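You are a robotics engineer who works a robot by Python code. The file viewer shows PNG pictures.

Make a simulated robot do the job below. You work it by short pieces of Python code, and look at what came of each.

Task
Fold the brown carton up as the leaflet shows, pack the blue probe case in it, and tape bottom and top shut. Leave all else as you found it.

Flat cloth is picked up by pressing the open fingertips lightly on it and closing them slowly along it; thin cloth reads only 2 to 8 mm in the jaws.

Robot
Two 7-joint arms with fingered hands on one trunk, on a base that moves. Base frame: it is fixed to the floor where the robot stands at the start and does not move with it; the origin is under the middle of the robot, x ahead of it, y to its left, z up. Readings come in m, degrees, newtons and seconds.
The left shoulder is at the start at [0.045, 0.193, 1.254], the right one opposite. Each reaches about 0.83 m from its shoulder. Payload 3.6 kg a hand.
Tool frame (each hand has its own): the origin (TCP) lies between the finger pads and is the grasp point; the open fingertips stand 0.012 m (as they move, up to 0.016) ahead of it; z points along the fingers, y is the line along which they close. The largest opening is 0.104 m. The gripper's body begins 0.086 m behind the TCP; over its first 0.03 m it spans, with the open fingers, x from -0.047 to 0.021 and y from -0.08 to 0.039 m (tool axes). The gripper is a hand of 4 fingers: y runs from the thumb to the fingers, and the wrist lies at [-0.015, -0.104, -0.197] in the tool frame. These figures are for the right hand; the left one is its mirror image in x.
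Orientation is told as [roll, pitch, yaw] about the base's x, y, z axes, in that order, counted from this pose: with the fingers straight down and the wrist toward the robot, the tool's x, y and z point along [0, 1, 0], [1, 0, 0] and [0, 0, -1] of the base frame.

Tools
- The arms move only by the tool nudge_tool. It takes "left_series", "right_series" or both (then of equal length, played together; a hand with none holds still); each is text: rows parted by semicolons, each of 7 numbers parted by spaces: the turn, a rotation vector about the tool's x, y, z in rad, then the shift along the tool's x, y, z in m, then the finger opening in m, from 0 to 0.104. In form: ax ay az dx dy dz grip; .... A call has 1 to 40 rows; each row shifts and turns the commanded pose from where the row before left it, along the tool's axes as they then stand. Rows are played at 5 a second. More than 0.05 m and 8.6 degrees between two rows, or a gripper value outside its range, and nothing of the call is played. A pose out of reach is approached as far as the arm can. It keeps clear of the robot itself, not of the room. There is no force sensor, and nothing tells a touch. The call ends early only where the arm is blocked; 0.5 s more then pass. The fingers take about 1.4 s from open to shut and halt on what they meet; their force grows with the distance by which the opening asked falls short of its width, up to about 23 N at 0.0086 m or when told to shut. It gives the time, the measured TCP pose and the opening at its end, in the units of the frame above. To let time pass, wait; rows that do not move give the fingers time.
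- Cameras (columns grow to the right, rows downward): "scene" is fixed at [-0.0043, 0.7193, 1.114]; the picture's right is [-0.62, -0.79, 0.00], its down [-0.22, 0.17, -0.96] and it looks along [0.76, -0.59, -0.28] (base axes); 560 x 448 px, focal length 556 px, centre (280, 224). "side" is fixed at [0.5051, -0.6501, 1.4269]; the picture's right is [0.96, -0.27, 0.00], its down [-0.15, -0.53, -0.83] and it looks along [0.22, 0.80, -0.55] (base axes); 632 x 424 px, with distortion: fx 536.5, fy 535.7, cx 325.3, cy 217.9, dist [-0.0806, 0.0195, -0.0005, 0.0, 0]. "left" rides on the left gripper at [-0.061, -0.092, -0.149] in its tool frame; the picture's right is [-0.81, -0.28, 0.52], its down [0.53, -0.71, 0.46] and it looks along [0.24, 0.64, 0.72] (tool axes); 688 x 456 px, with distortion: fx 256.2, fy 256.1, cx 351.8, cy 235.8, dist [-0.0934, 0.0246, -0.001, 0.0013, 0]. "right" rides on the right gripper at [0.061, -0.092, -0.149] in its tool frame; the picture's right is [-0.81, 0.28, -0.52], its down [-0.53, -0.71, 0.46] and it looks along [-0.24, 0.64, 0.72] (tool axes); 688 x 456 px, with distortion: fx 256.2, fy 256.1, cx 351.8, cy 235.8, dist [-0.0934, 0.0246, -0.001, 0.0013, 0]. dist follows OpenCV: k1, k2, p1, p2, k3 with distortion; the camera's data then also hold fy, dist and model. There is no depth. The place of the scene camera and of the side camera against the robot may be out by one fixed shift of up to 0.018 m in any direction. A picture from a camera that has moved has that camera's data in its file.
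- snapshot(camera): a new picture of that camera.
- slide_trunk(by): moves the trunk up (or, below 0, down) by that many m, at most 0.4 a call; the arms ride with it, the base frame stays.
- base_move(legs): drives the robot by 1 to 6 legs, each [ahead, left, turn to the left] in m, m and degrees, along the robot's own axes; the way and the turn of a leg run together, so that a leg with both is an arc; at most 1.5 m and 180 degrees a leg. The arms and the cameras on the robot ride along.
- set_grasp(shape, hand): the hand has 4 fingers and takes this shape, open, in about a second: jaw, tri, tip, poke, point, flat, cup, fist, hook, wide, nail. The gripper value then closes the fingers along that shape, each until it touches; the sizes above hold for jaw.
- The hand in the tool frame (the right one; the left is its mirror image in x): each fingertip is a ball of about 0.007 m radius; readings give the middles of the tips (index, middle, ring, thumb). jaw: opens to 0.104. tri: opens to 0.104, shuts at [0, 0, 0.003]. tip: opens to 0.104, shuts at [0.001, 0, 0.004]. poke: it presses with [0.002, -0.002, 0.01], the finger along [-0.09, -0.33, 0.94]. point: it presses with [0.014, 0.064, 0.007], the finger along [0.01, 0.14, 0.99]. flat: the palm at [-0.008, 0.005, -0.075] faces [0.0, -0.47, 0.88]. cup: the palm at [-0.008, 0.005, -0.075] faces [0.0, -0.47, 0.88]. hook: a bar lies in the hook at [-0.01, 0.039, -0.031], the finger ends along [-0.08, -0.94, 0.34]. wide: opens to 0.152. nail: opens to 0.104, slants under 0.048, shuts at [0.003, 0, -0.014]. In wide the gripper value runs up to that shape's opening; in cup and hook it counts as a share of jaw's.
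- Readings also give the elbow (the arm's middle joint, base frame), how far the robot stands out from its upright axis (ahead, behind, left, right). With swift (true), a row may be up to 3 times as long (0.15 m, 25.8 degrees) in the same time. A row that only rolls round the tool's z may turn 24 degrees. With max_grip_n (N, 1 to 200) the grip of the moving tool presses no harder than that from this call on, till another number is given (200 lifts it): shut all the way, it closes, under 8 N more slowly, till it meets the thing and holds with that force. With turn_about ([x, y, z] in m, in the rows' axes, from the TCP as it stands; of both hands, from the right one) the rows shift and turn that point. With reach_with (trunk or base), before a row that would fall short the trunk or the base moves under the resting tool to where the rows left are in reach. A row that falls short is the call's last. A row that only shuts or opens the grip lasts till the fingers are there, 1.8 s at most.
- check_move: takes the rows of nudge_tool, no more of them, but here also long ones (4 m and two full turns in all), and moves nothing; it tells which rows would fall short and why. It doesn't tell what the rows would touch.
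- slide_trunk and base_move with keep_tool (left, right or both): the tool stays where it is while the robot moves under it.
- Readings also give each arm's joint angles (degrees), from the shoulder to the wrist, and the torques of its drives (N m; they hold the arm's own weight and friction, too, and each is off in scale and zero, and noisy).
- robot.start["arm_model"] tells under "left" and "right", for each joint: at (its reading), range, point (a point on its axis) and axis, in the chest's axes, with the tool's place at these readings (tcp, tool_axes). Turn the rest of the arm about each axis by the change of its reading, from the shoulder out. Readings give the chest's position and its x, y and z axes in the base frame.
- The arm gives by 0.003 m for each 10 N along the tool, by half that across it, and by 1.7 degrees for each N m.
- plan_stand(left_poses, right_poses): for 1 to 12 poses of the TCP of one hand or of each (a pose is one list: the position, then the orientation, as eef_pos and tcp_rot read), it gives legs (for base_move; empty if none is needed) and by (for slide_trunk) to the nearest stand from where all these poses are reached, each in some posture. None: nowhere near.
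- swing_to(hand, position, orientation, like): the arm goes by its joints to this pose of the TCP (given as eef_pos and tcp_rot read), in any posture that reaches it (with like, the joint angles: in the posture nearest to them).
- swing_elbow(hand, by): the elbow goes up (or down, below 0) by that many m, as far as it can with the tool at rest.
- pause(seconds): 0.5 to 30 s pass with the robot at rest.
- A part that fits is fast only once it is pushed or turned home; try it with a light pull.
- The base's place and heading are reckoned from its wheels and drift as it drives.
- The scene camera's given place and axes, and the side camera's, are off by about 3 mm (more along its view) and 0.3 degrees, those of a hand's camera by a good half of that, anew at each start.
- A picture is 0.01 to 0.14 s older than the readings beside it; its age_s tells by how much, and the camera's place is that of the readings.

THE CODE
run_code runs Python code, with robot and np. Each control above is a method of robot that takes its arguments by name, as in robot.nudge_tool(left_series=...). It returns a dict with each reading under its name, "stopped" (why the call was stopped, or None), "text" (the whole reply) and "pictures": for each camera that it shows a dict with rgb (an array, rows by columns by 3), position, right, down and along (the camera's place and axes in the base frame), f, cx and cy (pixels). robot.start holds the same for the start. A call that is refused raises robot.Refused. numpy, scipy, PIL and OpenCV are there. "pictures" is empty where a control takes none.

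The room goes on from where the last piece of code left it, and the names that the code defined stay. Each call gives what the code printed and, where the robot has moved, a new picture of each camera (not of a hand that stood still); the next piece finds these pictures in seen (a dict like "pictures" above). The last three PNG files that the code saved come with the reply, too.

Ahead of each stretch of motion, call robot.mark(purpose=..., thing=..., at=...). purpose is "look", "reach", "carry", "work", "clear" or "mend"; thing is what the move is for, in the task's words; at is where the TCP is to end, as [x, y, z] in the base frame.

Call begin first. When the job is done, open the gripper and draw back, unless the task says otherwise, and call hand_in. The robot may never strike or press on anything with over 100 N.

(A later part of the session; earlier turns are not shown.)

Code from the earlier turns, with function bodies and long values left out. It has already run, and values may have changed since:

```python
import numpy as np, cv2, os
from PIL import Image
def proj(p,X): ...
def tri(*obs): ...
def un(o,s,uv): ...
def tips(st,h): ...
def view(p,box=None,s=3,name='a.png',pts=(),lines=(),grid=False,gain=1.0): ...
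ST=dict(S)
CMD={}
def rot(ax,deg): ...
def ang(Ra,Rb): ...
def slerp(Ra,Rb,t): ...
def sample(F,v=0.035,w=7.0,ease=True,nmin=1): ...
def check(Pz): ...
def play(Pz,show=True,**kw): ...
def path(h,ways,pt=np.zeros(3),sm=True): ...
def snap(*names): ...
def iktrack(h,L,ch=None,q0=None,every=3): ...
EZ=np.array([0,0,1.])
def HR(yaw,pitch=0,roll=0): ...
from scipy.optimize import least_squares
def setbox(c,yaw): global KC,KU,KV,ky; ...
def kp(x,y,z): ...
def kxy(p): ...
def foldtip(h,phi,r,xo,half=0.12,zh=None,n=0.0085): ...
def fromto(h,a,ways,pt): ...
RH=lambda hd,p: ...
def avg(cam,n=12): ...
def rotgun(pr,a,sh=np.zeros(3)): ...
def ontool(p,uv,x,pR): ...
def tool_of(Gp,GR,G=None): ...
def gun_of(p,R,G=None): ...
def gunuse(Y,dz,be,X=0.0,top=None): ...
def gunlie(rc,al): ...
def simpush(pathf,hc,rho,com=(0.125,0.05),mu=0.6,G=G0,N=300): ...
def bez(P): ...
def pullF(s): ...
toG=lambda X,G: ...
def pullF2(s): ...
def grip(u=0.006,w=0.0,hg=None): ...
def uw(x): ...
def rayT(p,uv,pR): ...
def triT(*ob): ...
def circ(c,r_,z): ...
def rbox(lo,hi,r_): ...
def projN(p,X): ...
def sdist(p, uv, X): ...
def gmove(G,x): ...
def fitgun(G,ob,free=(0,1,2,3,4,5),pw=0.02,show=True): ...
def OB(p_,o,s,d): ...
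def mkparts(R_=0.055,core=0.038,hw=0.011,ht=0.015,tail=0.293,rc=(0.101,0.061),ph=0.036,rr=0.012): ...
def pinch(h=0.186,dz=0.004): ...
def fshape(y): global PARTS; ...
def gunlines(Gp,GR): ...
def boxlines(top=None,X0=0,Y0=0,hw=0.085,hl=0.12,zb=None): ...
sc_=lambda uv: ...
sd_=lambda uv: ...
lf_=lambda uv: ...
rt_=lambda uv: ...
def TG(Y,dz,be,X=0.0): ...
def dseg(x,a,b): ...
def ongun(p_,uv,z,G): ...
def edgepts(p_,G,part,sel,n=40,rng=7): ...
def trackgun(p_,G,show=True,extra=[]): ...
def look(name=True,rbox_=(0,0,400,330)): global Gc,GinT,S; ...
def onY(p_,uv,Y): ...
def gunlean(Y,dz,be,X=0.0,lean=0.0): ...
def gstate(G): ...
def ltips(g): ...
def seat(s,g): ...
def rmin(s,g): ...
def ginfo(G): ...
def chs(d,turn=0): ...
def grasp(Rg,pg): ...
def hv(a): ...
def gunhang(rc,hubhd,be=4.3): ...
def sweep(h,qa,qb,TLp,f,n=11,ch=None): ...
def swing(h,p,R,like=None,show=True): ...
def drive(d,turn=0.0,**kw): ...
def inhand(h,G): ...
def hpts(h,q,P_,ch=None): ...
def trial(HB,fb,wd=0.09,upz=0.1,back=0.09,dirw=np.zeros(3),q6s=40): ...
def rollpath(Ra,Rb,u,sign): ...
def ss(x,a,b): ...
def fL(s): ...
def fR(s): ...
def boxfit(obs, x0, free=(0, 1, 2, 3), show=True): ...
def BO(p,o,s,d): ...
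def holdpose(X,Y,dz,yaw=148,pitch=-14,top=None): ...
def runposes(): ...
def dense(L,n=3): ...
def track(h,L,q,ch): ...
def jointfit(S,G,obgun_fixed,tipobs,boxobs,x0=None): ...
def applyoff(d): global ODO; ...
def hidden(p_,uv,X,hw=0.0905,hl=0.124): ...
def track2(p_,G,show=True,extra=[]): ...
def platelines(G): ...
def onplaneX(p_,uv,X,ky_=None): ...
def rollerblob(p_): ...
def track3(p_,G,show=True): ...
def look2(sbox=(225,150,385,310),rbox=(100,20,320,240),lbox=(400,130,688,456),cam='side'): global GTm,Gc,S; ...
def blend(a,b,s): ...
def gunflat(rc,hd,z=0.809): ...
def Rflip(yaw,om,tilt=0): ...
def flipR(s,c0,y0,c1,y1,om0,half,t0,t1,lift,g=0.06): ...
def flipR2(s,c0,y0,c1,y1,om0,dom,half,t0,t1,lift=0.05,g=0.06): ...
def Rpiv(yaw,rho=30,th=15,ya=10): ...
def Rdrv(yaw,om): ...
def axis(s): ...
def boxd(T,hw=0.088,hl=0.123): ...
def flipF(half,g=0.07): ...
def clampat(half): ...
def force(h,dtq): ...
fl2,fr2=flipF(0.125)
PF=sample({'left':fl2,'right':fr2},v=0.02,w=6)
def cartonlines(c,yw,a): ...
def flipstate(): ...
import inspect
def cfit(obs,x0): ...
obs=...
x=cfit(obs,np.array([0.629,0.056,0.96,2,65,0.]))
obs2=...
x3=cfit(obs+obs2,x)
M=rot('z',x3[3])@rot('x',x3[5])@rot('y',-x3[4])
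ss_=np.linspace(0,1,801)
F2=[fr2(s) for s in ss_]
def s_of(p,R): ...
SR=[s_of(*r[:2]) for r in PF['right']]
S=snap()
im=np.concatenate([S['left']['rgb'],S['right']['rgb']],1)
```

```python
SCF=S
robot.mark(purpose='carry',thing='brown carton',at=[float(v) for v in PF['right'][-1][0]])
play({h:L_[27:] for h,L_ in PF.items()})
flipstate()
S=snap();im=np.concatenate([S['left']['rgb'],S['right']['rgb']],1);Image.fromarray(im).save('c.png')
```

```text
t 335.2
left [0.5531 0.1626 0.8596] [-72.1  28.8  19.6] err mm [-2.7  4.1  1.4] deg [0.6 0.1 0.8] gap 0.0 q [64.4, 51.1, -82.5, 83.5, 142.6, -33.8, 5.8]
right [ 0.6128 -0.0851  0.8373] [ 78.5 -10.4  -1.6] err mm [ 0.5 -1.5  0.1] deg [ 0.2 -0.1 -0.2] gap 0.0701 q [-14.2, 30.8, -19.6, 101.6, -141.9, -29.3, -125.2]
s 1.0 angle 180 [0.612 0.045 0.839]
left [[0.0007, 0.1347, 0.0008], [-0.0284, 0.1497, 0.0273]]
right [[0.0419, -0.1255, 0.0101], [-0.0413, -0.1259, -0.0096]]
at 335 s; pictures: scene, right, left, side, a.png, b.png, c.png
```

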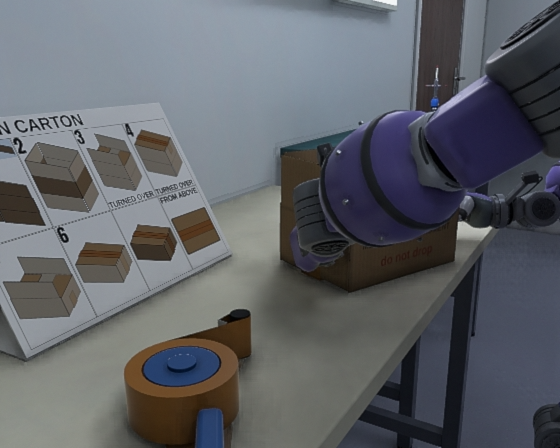

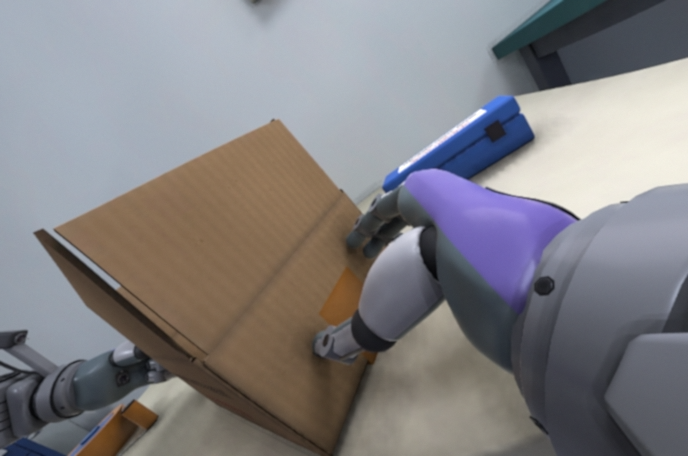

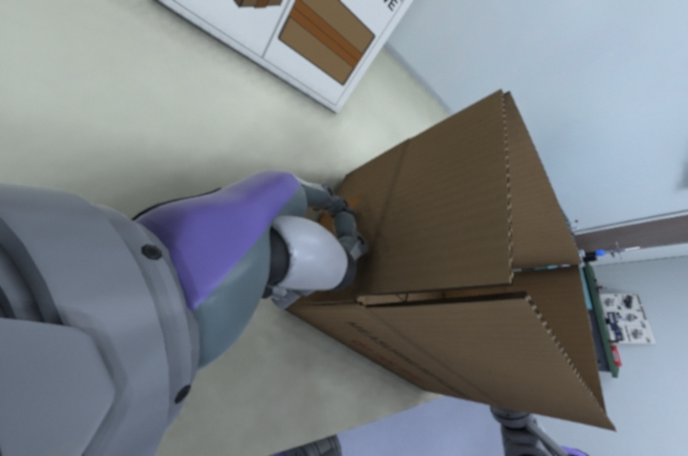

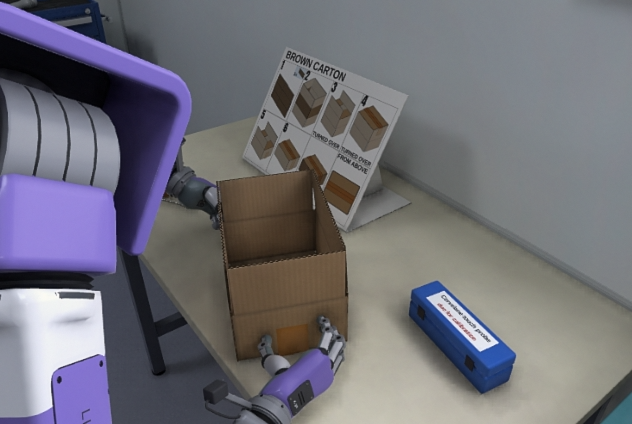

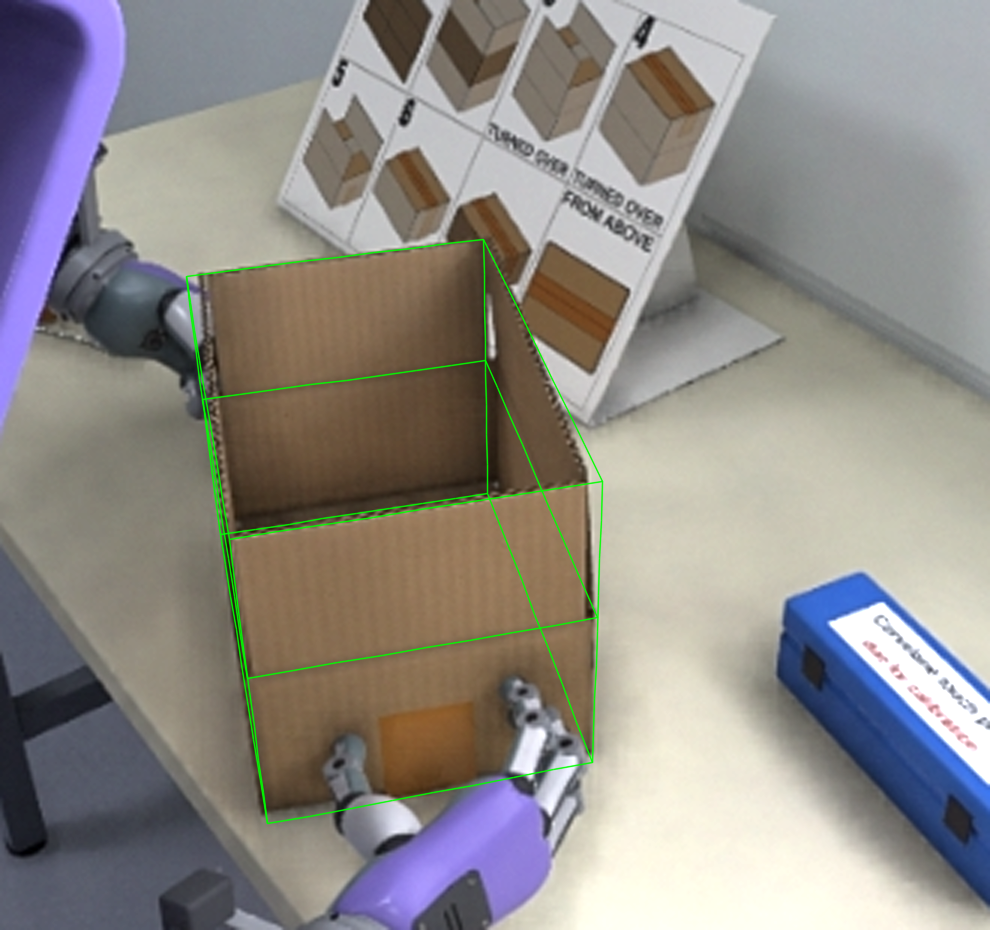

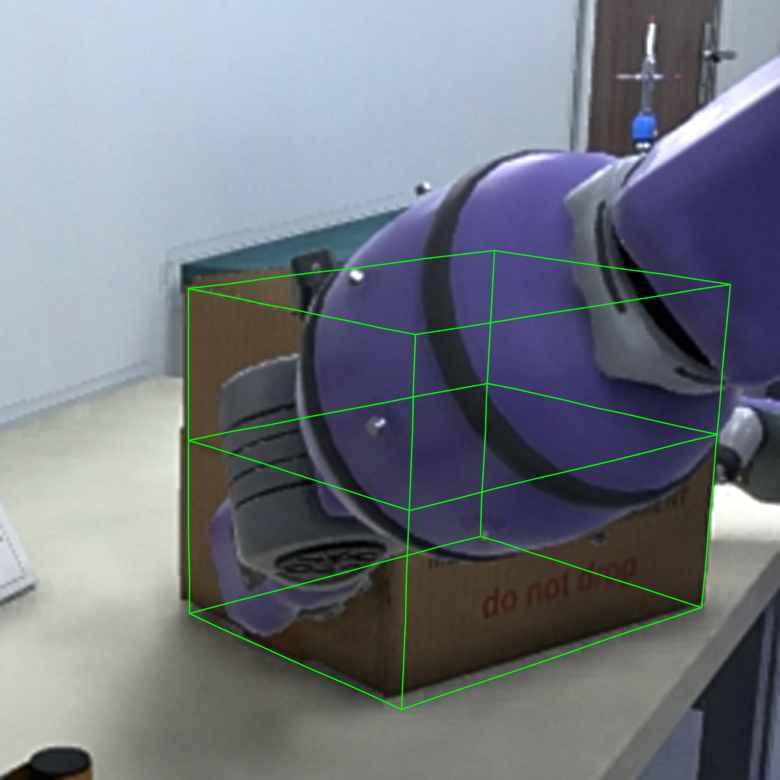

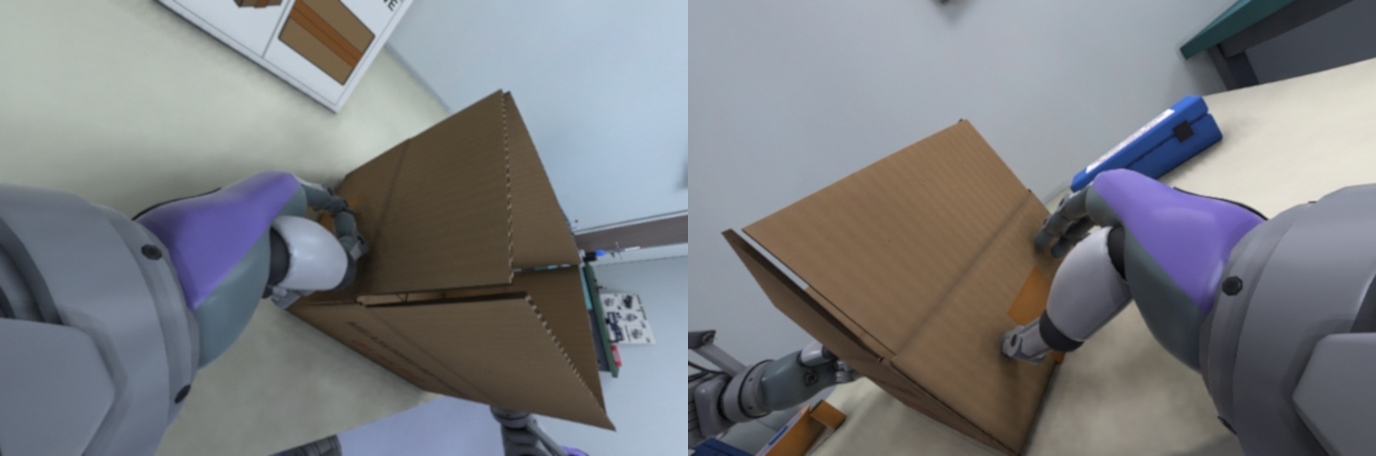

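```python
obs=BO(S['side'],(150,90),3,{(1,-1,.06):(265,810),(-1,-1,.06):(592,755),(1,-1,-.043):(250,677),(-1,-1,-.043):(595,617),(-1,1,-.043):(494,360)})+BO(S['scene'],(220,60),3,{(1,1,.06):(389,696),(-1,1,.06):(181,600),(1,-1,.06):(703,603),(-1,1,-.043):(180,430)})
x=cfit(obs,np.array([0.612,0.049,0.84,0,180,0.]))
M=rot('z',x[3])@rot('x',x[5])@rot('y',-x[4])
print([np.round(x[:3]+M@[a*.0865,b*.122,.06],4) for a in(1,-1) for b in(1,-1)])
view(S['scene'],(270,230,470,310),6,'a.png',gain=1.8);view(S['side'],(220,300,370,380),7,'b.png',gain=1.4);view(S['right'],(250,300,450,456),5,'c.png',gain=1.4)
```

```text
[  0.6145   0.0506   0.8437  -1.1116 179.5563   0.7963] [ 0.1  1.6 -0.1  1.6 -1.  -2.2  1.4 -0.1 -0.3 -2.7 -0.3  0.1  0.2  1.1 -1.3 -0.1  0.8 -0.4]
[array([0.5299, 0.1751, 0.786 ]), array([ 0.5252, -0.0688,  0.7826]), array([0.7029, 0.1718, 0.7847]), array([ 0.6981, -0.0722,  0.7813])]
at 335 s; pictures: a.png, b.png, c.png
```

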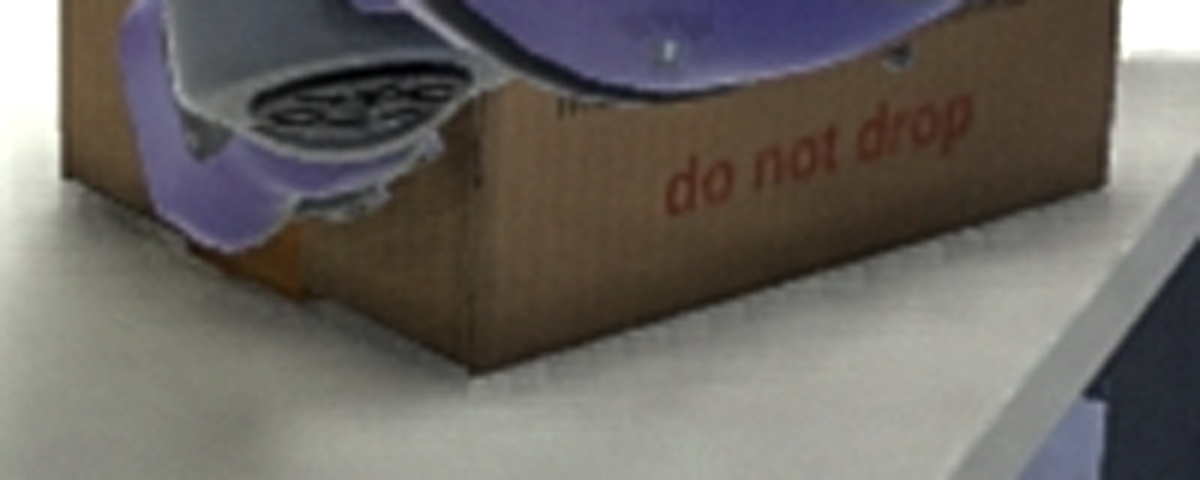

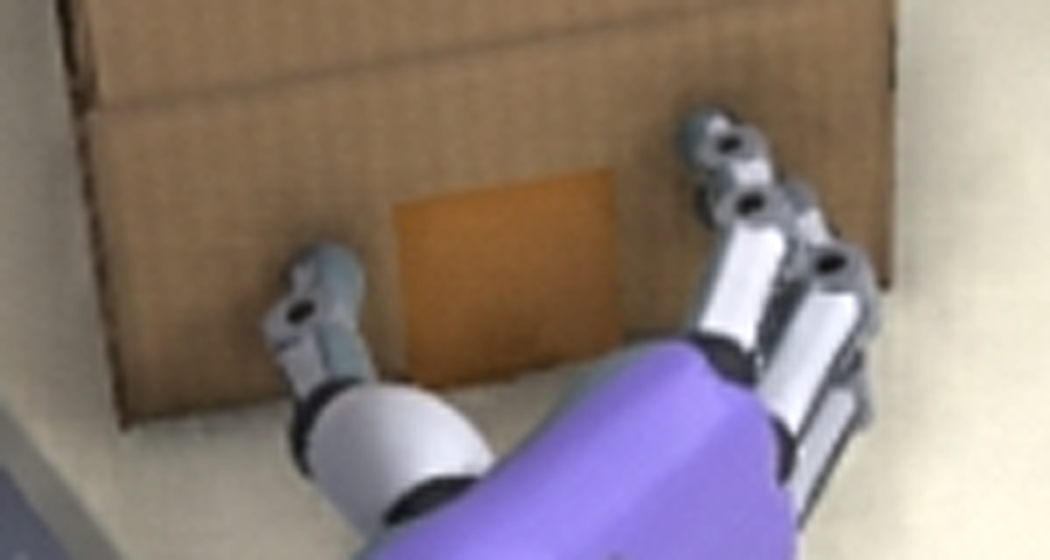

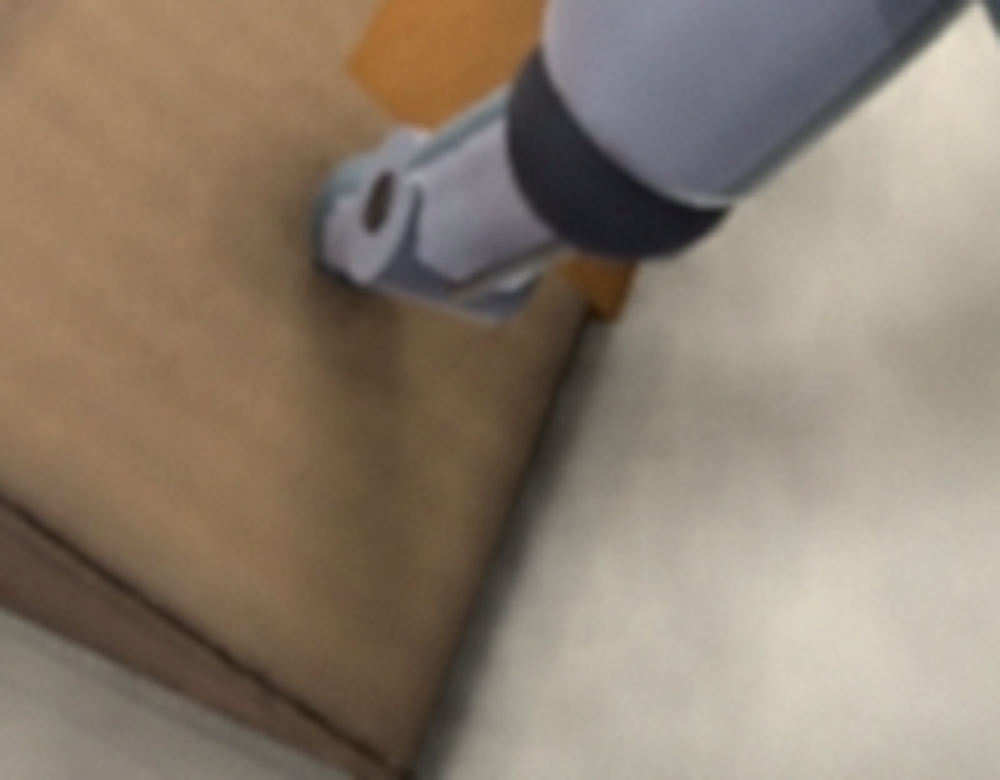

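```python
SD=avg('side') if 'n' not in str(inspect.signature(avg)) else avg('side')
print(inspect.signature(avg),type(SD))
view(S['side'],(395,270,530,405),7,'a.png',gain=1.3);view(SCF['right'],(355,30,530,200),6,'b.png',gain=1.3);view(S['right'],(370,80,550,200),6,'c.png',gain=1.3)
```

```text
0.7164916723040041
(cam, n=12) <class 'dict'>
at 335 s; pictures: a.png, b.png, c.png
```

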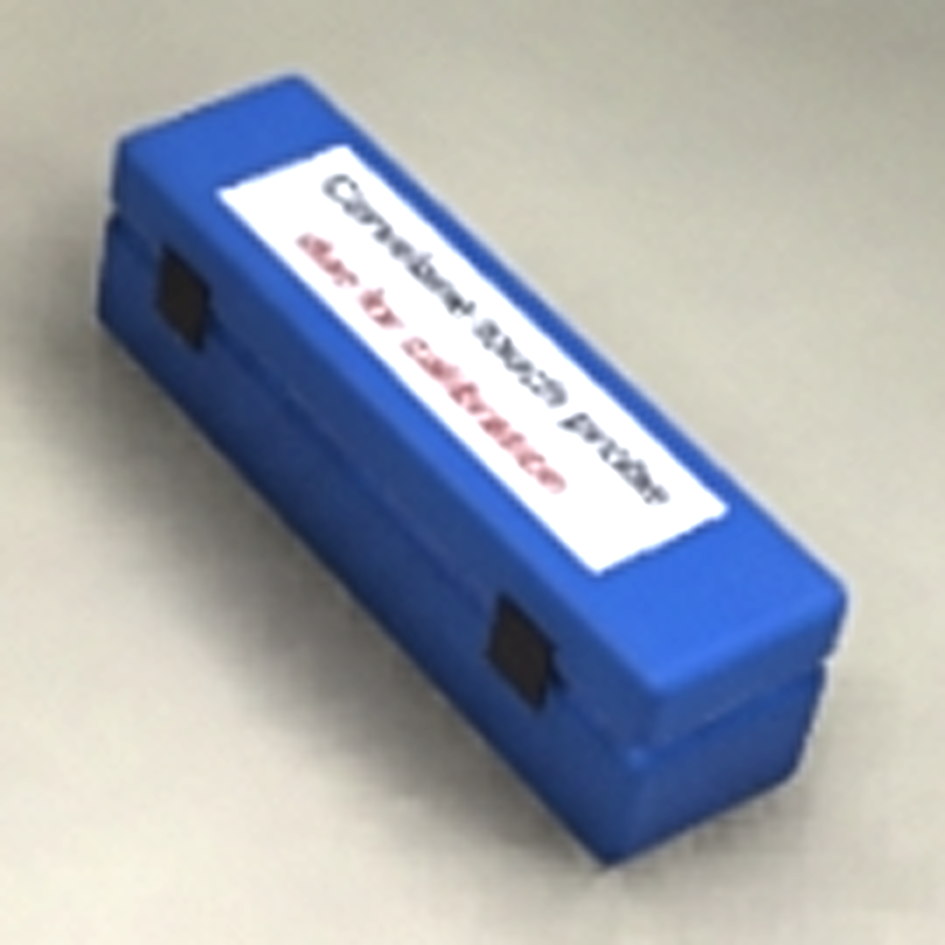

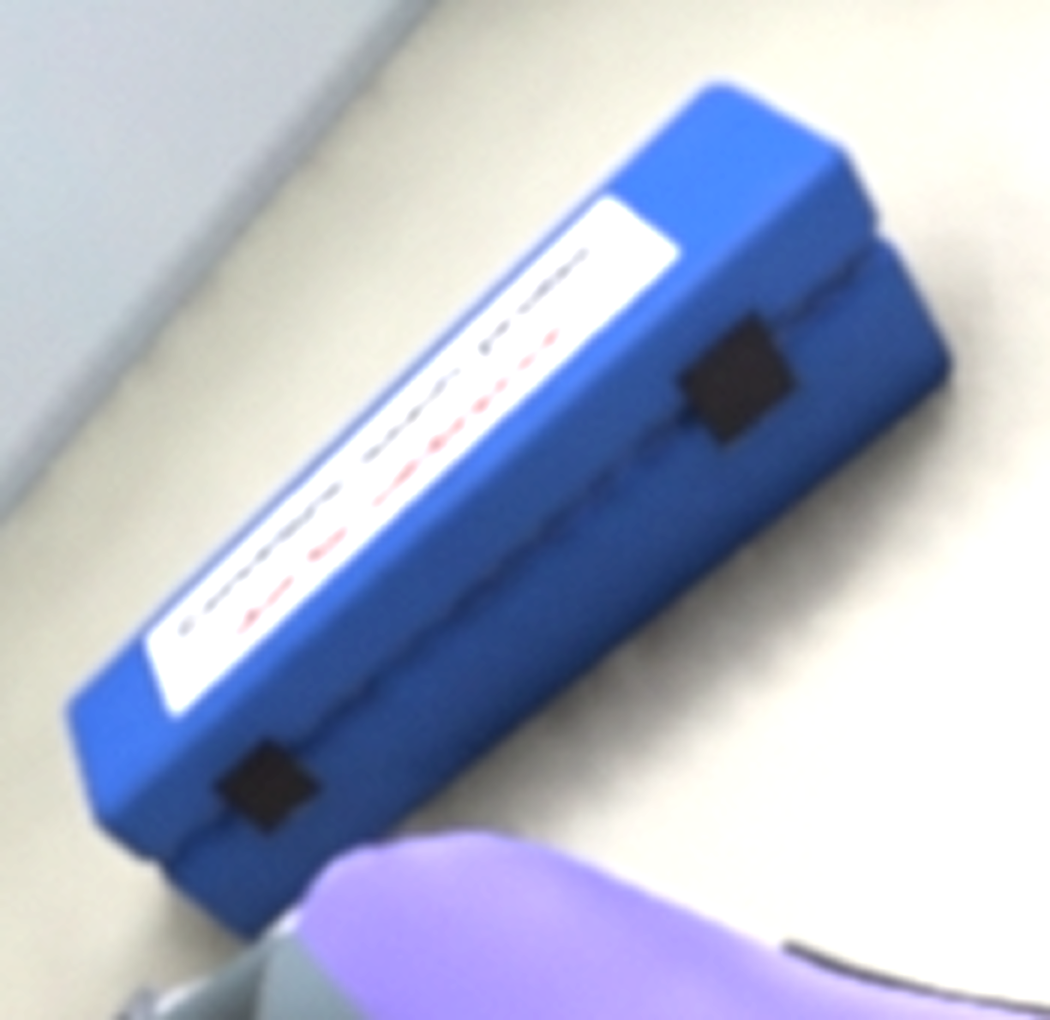

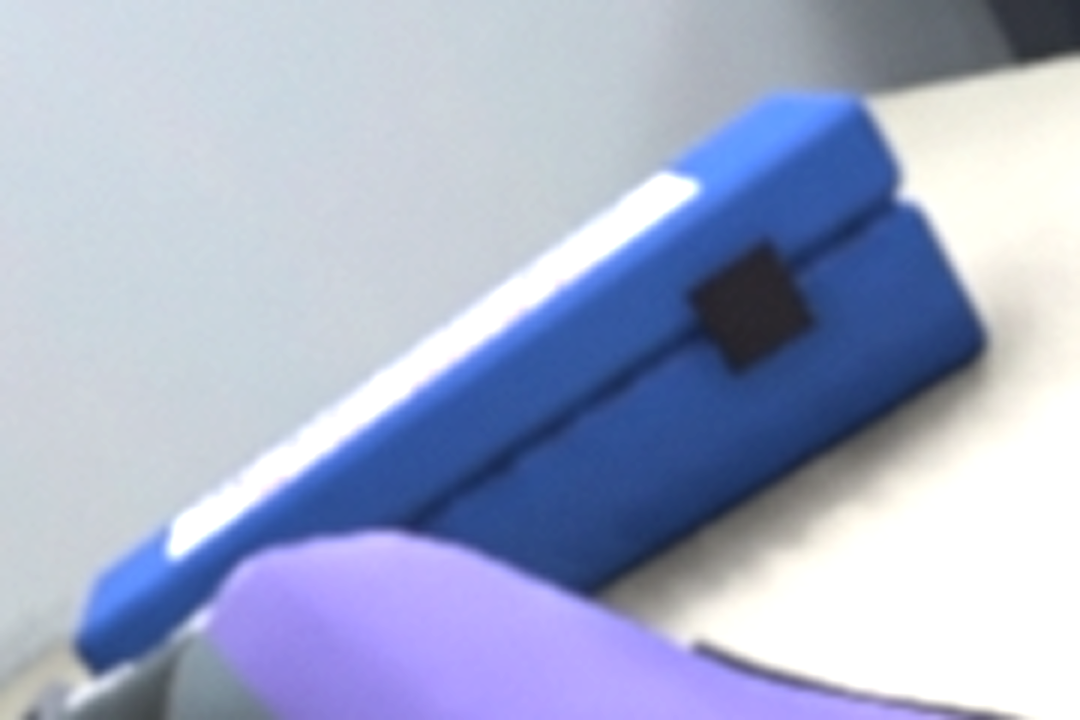

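```python
o=[]
def CO(p,org,s,d):
    for k,uv in d.items(): o.append((p,un(org,s,uv),k))
CO(S['side'],(395,270),7,{(-1,1,1):(116,143),(1,1,1):(297,68),(1,-1,1):(853,595),(-1,-1,1):(657,700),(-1,-1,0):(610,870),(1,-1,0):(797,780),(-1,1,0):(97,320)})
CO(SCF['right'],(355,30),6,{(1,-1,1):(720,75),(-1,-1,1):(843,150),(-1,-1,0):(955,368),(1,1,1):(62,708),(-1,1,1):(103,825),(-1,1,0):(245,945)})
CO(S['right'],(370,80),6,{(-1,-1,1):(860,92),(1,-1,1):(775,90),(-1,-1,0):(992,345)})
def casefit(o,x0):
    def f(x): return np.concatenate([proj(p,np.array([x[0],x[1],0.7795+(0.0022 if p is S['side'] else 0)])+rot('z',x[2])@[k[0]*x[3],k[1]*x[4],k[2]*x[5]])-uv for p,uv,k in o])
    s_=least_squares(f,x0,loss='soft_l1',x_scale=[.002,.002,1,.002,.002,.002]);print(np.round(s_.x,4),np.round(s_.fun,1));return s_.x
xa=casefit(o[:7],[0.866,-0.11,12,0.025,0.09,0.06]);xb=casefit(o[7:],xa);CASE=casefit(o,xa)
for k,(a,b) in {'nl':((217,192),(175,718)),'fl':((345,143),(143,643)),'fr':((730,510),(610,193)),'nr':((597,573),(682,252))}.items():
    print(k,tri([(S['side'],un((395,270),7,a)),(SCF['right'],un((355,30),6,b))]))
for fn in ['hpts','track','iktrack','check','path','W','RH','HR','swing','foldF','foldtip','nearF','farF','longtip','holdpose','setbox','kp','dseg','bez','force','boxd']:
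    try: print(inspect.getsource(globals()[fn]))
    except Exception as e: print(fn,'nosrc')
```

```text
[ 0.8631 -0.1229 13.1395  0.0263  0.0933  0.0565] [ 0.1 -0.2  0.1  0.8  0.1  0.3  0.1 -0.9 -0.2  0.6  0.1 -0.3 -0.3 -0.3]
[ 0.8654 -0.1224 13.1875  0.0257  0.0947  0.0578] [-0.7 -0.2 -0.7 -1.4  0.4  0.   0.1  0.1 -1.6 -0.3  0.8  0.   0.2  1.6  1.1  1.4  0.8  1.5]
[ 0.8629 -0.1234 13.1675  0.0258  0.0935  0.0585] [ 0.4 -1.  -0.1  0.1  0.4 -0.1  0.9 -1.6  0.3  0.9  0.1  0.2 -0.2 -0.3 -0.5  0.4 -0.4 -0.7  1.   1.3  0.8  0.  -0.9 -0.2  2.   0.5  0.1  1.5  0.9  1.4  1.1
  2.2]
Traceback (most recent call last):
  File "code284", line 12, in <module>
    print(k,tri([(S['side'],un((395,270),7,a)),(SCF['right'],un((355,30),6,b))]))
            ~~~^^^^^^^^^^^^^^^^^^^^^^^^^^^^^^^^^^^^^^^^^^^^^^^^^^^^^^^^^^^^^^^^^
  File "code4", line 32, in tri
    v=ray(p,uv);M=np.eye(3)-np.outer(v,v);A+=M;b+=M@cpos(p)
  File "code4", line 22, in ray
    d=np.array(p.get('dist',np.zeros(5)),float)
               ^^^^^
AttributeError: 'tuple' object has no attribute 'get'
at 335 s; pictures: none, as the robot has not moved
```

```python
import linecache,re
keys=[k for k in linecache.cache if re.match(r'code\d+',k)];keys.sort(key=lambda k:int(k[4:]))
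src={k:''.join(linecache.cache[k][2]) for k in keys}
print(len(keys),keys[0],keys[-1])
for w in ['foldF(','nearF(','farF(','HRJ=','HLW=','holdpose(']:
    print(w,[k for k in keys if w in src[k]])
```

```text
287 code0 code286
foldF( ['code90', 'code93', 'code286']
nearF( ['code103', 'code113', 'code114', 'code116', 'code118', 'code286']
farF( ['code103', 'code120', 'code286']
HRJ= ['code271', 'code286']
HLW= ['code225', 'code286']
holdpose( ['code236', 'code238', 'code239', 'code243', 'code245', 'code286']
at 335 s; pictures: none, as the robot has not moved
```

```python
print(np.round(ST['left_fingertips'],4).tolist(),np.round(ST['right_fingertips'],4).tolist())
setbox((0.6145,0.0505),-1.1);ZL=0.8835;ZH=ZL-0.005
CASE=np.array([0.8638,-0.1228,13.15,0.026,0.094,0.057])
def jawpts(g,h='right'):
    y=g/2+0.007
    P_=np.array([[0.006,y,0.004],[-0.011,y,0.004],[-0.028,y,0],[0,-y,0.002],[0.006,y+0.008,-0.025],[-0.036,y+0.008,-0.028],[0.006,0.5*y+0.028,-0.055],[-0.04,0.5*y+0.028,-0.055],[0,-y-0.004,-0.025],[0.01,-0.055,-0.06],
      [0.014,-0.073,-0.10],[-0.04,-0.073,-0.10],[0.014,0.032,-0.09],[-0.04,0.032,-0.09],[-0.015,-0.095,-0.135],[0.018,-0.07,-0.14],[-0.048,-0.07,-0.14],[0.061,-0.104,-0.142],[0.072,-0.085,-0.142],[-0.015,-0.135,-0.175]])
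    return P_*([1,1,1] if h=='right' else [-1,1,1])
def walld(T,top=0.972,hw=0.085,hl=0.1205):
    K=np.array([kxy(t) for t in T]);ax=np.abs(K[:,0])-hw;ay=np.abs(K[:,1])-hl;up=np.maximum(K[:,2]-top,0)
    d1=np.sqrt(ax**2+np.maximum(ay,0)**2+up**2);d2=np.sqrt(ay**2+np.maximum(ax,0)**2+up**2)
    d=np.minimum(d1,d2)-0.0015-0.007;return d.min(),int(d.argmin())
TILT=15
def Gcase(c,yaw,z,g,tilt=TILT):
    R=HR(yaw,tilt);return (np.array([c[0],c[1],z])+rot('z',yaw)@[0.0007,0.004,0],R,g)
for tilt in(10,15,20):
    for xo in(-0.005,0,0.005):
        p,R,g=Gcase(kp(xo,0,0),ky,0.822,0.066,tilt);print(tilt,xo,np.round(walld(p+jawpts(g)@R.T),4),end=' | ')
print()
a=CMD['right'];b=CMD['left']
gc=Gcase(CASE,CASE[2],0.8145,0.086);pre=Gcase(CASE,CASE[2],0.875,0.086)
REL=sample({'right':path('right',[(a[0]-KV*0.018,a[1],a[2])]),'left':path('left',[(b[0]+KV*0.022-EZ*0.002,b[1],b[2])])},v=0.008)
r0=REL['right'][-1];l0=REL['left'][-1]
fr=fromto('right',r0,[(np.array([0.665,-0.150,0.872]),slerp(a[1],pre[1],0.25),0.076),(np.array([0.755,-0.165,0.905]),slerp(a[1],pre[1],0.62),0.082),(pre[0]+[-0.02,-0.006,0.025],slerp(a[1],pre[1],0.95),0.086),pre],np.zeros(3))
PA=sample({'right':fr},v=0.035,w=7.5)
for p,R,g in PA['right']: print(np.round(p,3),np.round(walld(p+jawpts(g)@R.T)[0],3),round((p+jawpts(g)@R.T)[:,2].min(),3),end=' | ')
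check({'right':REL['right']+PA['right']+[gc]});q=iktrack('right',REL['right']+PA['right']+[gc])
```

```text
[[-0.0135, 0.0635, -0.0003], [0.0103, -0.0072, -0.0579], [0.0242, -0.009, -0.0623], [-0.018, 0.0311, -0.0268]] [[0.0058, 0.0425, 0.0047], [-0.0117, 0.0421, 0.004], [-0.0275, 0.0435, -0.0008], [0.0009, -0.0429, 0.0029]]
10 -0.005 [-0.0001 17.    ] | 10 0 [ 0.0027 17.    ] | 10 0.005 [ 0.0067 17.    ] | 15 -0.005 [ 0.0136 17.    ] | 15 0 [0.0152 7.    ] | 15 0.005 [0.0102 7.    ] | 20 -0.005 [0.0169 7.    ] | 20 0 [0.0119 7.    ] | 20 0.005 [0.0069 7.    ] | 
[ 0.621 -0.11   0.843] 0.025 0.819 | [ 0.639 -0.126  0.855] 0.039 0.836 | [ 0.658 -0.141  0.866] 0.051 0.847 | [ 0.677 -0.15   0.876] 0.062 0.857 | [ 0.698 -0.155  0.884] 0.075 0.866 | [ 0.718 -0.159  0.892] 0.086 0.874 | [ 0.739 -0.161  0.898] 0.089 0.881 | [ 0.761 -0.158  0.902] 0.089 0.886 | [ 0.783 -0.152  0.903] 0.09 0.888 | [ 0.806 -0.142  0.902] 0.093 0.887 | [ 0.829 -0.131  0.9  ] 0.102 0.884 | [ 0.853 -0.122  0.888] 0.106 0.871 | [ 0.864 -0.119  0.875] 0.104 0.858 | 18 rows; check: every row is in reach
right fingertips at the last pose, as now bent (base frame): [[0.901, -0.104, 0.8], [0.905, -0.12, 0.8], [0.91, -0.136, 0.803], [0.822, -0.127, 0.823]]
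right 0 [ -14.   31.  -19.  102. -142.  -29. -125.] err 0.0 elbow [ 0.38 -0.48  1.01] wrist [ 0.5  -0.28  0.84]
right 3 [ -16.   33.  -19.  102. -142.  -31. -124.] err 0.0 elbow [ 0.38 -0.49  1.02] wrist [ 0.5  -0.3   0.84]
right 6 [ -24.   38.    1.  118. -138.   -1. -127.] err 0.0 elbow [ 0.39 -0.53  1.06] wrist [ 0.56 -0.33  0.94]
right 9 [ -16.   47.   10.  125. -140.   33. -120.] err 0.0 elbow [ 0.45 -0.53  1.07] wrist [ 0.64 -0.32  1.03]
right 12 [  14.   57.   -6.  117. -136.   61. -122.] err 0.0 elbow [ 0.56 -0.49  1.08] wrist [ 0.72 -0.25  1.09]
right 15 [  48.   45.  -27.   93. -143.   83. -137.] err 0.0 elbow [ 0.63 -0.38  1.07] wrist [ 0.81 -0.16  1.1 ]
right 17 [  48.   39.  -31.   80. -147.   74. -140.] err 0.0 elbow [ 0.62 -0.36  1.05] wrist [ 0.82 -0.14  1.03]
at 335 s; pictures: scene, side
```

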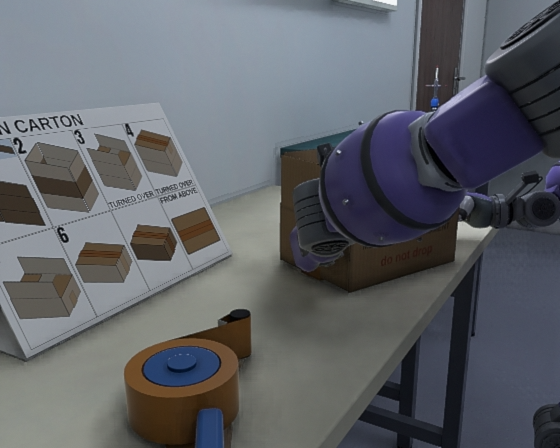

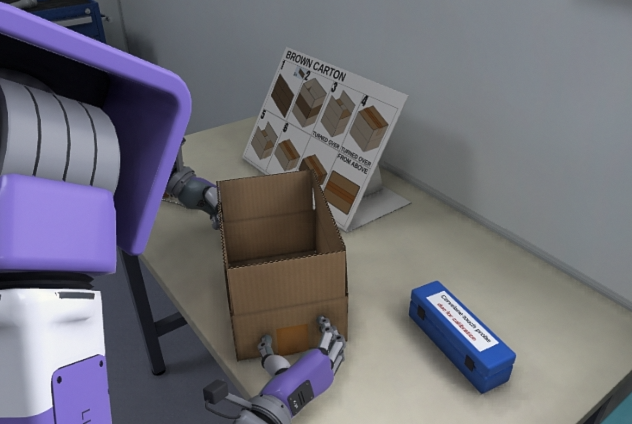

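```python
PTL=np.array([-0.0135,0.0635,0.0])
PNT=np.array([PTL,[-0.012,0.060,-0.025],[-0.010,0.052,-0.05],[-0.01,0.034,-0.078],[0.010,0.030,-0.038],[0.034,0.028,-0.042],[0.04,0.03,-0.07],[0.0103,-0.0072,-0.058],[0.0242,-0.009,-0.062],[-0.018,0.031,-0.027],[-0.02,0.0,-0.04],[-0.015,-0.045,-0.07],
  [-0.014,-0.073,-0.10],[0.04,-0.073,-0.10],[-0.014,0.032,-0.09],[0.04,0.032,-0.09],[0.015,-0.095,-0.135],[-0.018,-0.07,-0.14],[0.048,-0.07,-0.14],[-0.061,-0.104,-0.142],[-0.072,-0.085,-0.142],[0.015,-0.135,-0.175]])
def flapd(T,side,phi):
    """distance of points (minus 7 mm ball) to a flap; side: 'n','f','l','r'"""
    K=np.array([kxy(t) for t in T]);a=np.radians(phi)
    if side in'nf': s=-1 if side=='n' else 1;inw=0.085-s*K[:,0];al=K[:,1];hl=0.1205;z=K[:,2]-(ZL-0.0015)
    else: s=1 if side=='l' else -1;inw=0.1205-s*K[:,1];al=K[:,0];hl=0.082;z=K[:,2]-(ZL-0.005)
    r=inw*np.sin(a)+z*np.cos(a);n=-inw*np.cos(a)+z*np.sin(a)
    d=np.sqrt((r-np.clip(r,0,0.087))**2+n**2+np.maximum(np.abs(al)-hl,0)**2)-0.0085
    return round(float(d.min()),3),int(d.argmin())
def Ptip(x,hd,p): R=RH(hd,p);return (np.array(x)-R@PTL,R,CMD['left'][2])
wait=Ptip(kp(-0.02,0.158,ZH+0.062),-56,-20)
fl=fromto('left',l0,[(kp(-0.005,0.17,0.885)-slerp(l0[1],wait[1],0.45)@PTL,slerp(l0[1],wait[1],0.45),l0[2]),wait],PTL)
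PA=sample({'right':fr,'left':fl},v=0.035,w=7.5)
for p,R,g in PA['left']: print(np.round(walld(p+PNT@R.T),3),round((p+PNT@R.T)[:,2].min(),3),end=' | ')
PZ={h:REL[h]+PA[h] for h in REL};check(PZ);qL=iktrack('left',PZ['left'])
Lf=[]
for ph in(0,20,40,60,80,100):
    w=Ptip(foldtip('left',ph,0.062,-0.02),-56,-20+20*ph/100);T=w[0]+PNT@w[1].T;Lf.append(w)
    print(ph,flapd(T[1:],'l',ph),flapd(T,'n',0),flapd(T,'f',0))
iktrack('left',Lf,q0=qL,every=1)
pl=[Gcase(kp(0,0,0),ky,z,0.05) for z in(1.03,0.95,0.88,0.822)]
iktrack('right',[pre,Gcase(CASE,CASE[2],0.98,0.05)]+pl,q0=q,every=1)
```

```text
[0.019 0.   ] 0.827 | [0.022 0.   ] 0.833 | [0.026 0.   ] 0.839 | [0.029 0.   ] 0.846 | [0.032 0.   ] 0.852 | [0.035 0.   ] 0.859 | [0.036 0.   ] 0.867 | [0.037 0.   ] 0.875 | [0.038 0.   ] 0.885 | [0.037 0.   ] 0.895 | [0.036 0.   ] 0.906 | [0.035 0.   ] 0.913 | [0.033 0.   ] 0.919 | [0.032 0.   ] 0.925 | [0.031 0.   ] 0.931 | [0.03 0.  ] 0.937 | [0.029 0.   ] 0.94 | 21 rows; check: every row is in reach
left fingertips at the last pose, as now bent (base frame): [[0.595, 0.208, 0.941], [0.569, 0.293, 0.972], [0.58, 0.304, 0.976], [0.571, 0.239, 0.956]]
right fingertips at the last pose, as now bent (base frame): [[0.901, -0.104, 0.86], [0.905, -0.12, 0.86], [0.91, -0.135, 0.864], [0.822, -0.127, 0.883]]
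left 0 [ 64.  50. -82.  81. 143. -36.   5.] err 0.0 elbow [0.18 0.3  1.1 ] wrist [0.43 0.32 0.95]
left 3 [ 64.  49. -81.  77. 144. -39.   3.] err 0.0 elbow [0.19 0.3  1.1 ] wrist [0.43 0.34 0.95]
left 6 [ 64.  48. -76.  72. 143. -47. -14.] err 0.0 elbow [0.19 0.3  1.1 ] wrist [0.44 0.37 0.95]
left 9 [ 66.  46. -72.  66. 140. -56. -33.] err 0.0 elbow [0.21 0.3  1.1 ] wrist [0.45 0.39 0.97]
left 12 [ 68.  44. -70.  62. 137. -63. -50.] err 0.0 elbow [0.22 0.3  1.1 ] wrist [0.46 0.41 0.99]
left 15 [ 71.  43. -68.  62. 133. -67. -66.] err 0.0 elbow [0.23 0.3  1.11] wrist [0.48 0.42 1.02]
left 18 [ 73.  44. -66.  64. 129. -69. -82.] err 0.0 elbow [0.23 0.31 1.12] wrist [0.49 0.42 1.05]
left 20 [ 75.  44. -65.  67. 126. -70. -89.] err 0.0 elbow [0.23 0.31 1.13] wrist [0.5  0.41 1.07]
0 (0.01, 0) (0.046, 9) (0.097, 0)
20 (0.016, 0) (0.034, 9) (0.096, 5)
40 (0.021, 0) (0.021, 10) (0.086, 5)
60 (0.024, 0) (0.013, 10) (0.078, 6)
80 (0.025, 0) (0.014, 10) (0.074, 6)
100 (0.022, 8) (0.016, 10) (0.07, 15)
left 0 [ 73.  46. -66.  75. 125. -65. -85.] err 0.0 elbow [0.22 0.31 1.13] wrist [0.5  0.38 1.07]
left 1 [ 75.  47. -69.  82. 120. -61. -77.] err 0.0 elbow [0.22 0.32 1.13] wrist [0.5  0.35 1.08]
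left 2 [ 76.  47. -72.  88. 114. -58. -70.] err 0.0 elbow [0.22 0.32 1.14] wrist [0.51 0.33 1.09]
left 3 [ 77.  46. -75.  91. 108. -56. -63.] err 0.0 elbow [0.23 0.32 1.14] wrist [0.51 0.3  1.09]
left 4 [ 78.  44. -78.  92. 102. -55. -58.] err 0.0 elbow [0.24 0.31 1.14] wrist [0.52 0.28 1.08]
left 5 [ 79.  42. -80.  92.  97. -55. -54.] err 0.0 elbow [0.25 0.31 1.13] wrist [0.53 0.26 1.07]
right 0 [  51.   42.  -29.   88. -144.   83. -139.] err 0.0 elbow [ 0.63 -0.37  1.06] wrist [ 0.82 -0.14  1.09]
right 1 [  60.   45.  -26.   95. -139.   97. -138.] err 0.0 elbow [ 0.66 -0.36  1.1 ] wrist [ 0.82 -0.14  1.2 ]
right 2 [  93.   25.  -75.  116. -119.  115.  -63.] err 0.0 elbow [ 0.69 -0.21  1.18] wrist [0.57 0.04 1.25]
right 3 [  87.   26.  -82.  114. -129.  107.  -63.] err 0.0 elbow [ 0.68 -0.22  1.15] wrist [0.57 0.04 1.17]
right 4 [  81.   26.  -88.  108. -136.   99.  -63.] err 0.0 elbow [ 0.67 -0.23  1.12] wrist [0.57 0.04 1.1 ]
right 5 [  76.   24.  -91.  101. -142.   92.  -63.] err 0.0 elbow [ 0.66 -0.23  1.09] wrist [0.57 0.04 1.04]
at 335 s; pictures: scene, side
```

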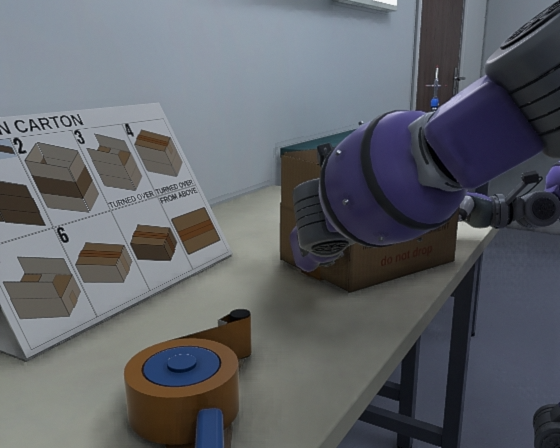

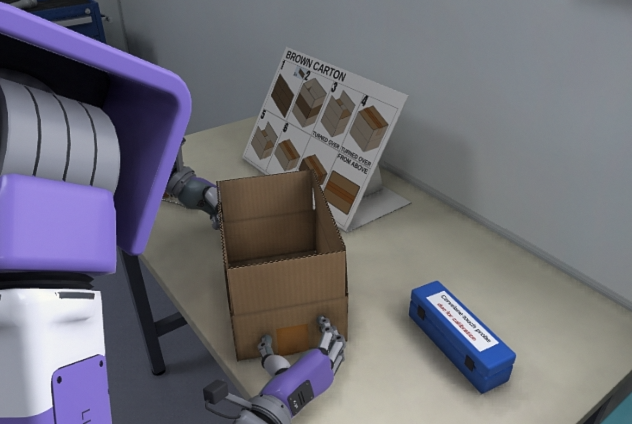

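```python
robot.mark(purpose='clear',thing='brown carton',at=[float(v) for v in REL['right'][-1][0]])
play(REL,show=False)
robot.mark(purpose='reach',thing='blue probe case',at=[float(v) for v in gc[0]])
play(PA)
S=snap()
def caselines(c,yaw,zb):
    M=rot('z',yaw);f=lambda x,y,z:np.array([c[0],c[1],zb])+M@[x*0.026,y*0.094,z*0.057]
    q=[(-1,-1),(1,-1),(1,1),(-1,1),(-1,-1)]
    return [[f(x,y,z) for x,y in q] for z in(0,1)]+[[f(x,y,0),f(x,y,1)] for x,y in q[:4]]
view(S['right'],(150,0,600,400),2,'a.png',lines=caselines(CASE,CASE[2],0.7795),pts=list(tips(ST,'right')))
view(S['scene'],(220,60,480,320),4,'b.png',gain=1.5,lines=boxlines(ZL,hw=0.0865,hl=0.122))
view(S['side'],(150,120,400,390),4,'c.png',gain=1.3,lines=boxlines(ZL,hw=0.0865,hl=0.122))
TQ0=np.array(ST['right_joint torques'])
```

```text
t 340.2
left [0.5752 0.2633 0.9212] [ -0.3 -20.2 -57. ] err mm [-1.3 -3.   2.4] deg [-0.3  0.1 -0. ] gap 0.096 q [72.7, 43.7, -61.3, 67.5, 123.7, -71.7, -87.3]
right [ 0.8637 -0.1191  0.8762] [ 0.  15.2 12.9] err mm [ 0.1 -0.4  1.2] deg [-0.   0.2 -0.2] gap 0.0854 q [51.9, 43.4, -30.8, 87.8, -143.1, 82.2, -137.9]
at 340 s; pictures: scene, right, left, side, a.png, b.png, c.png
```

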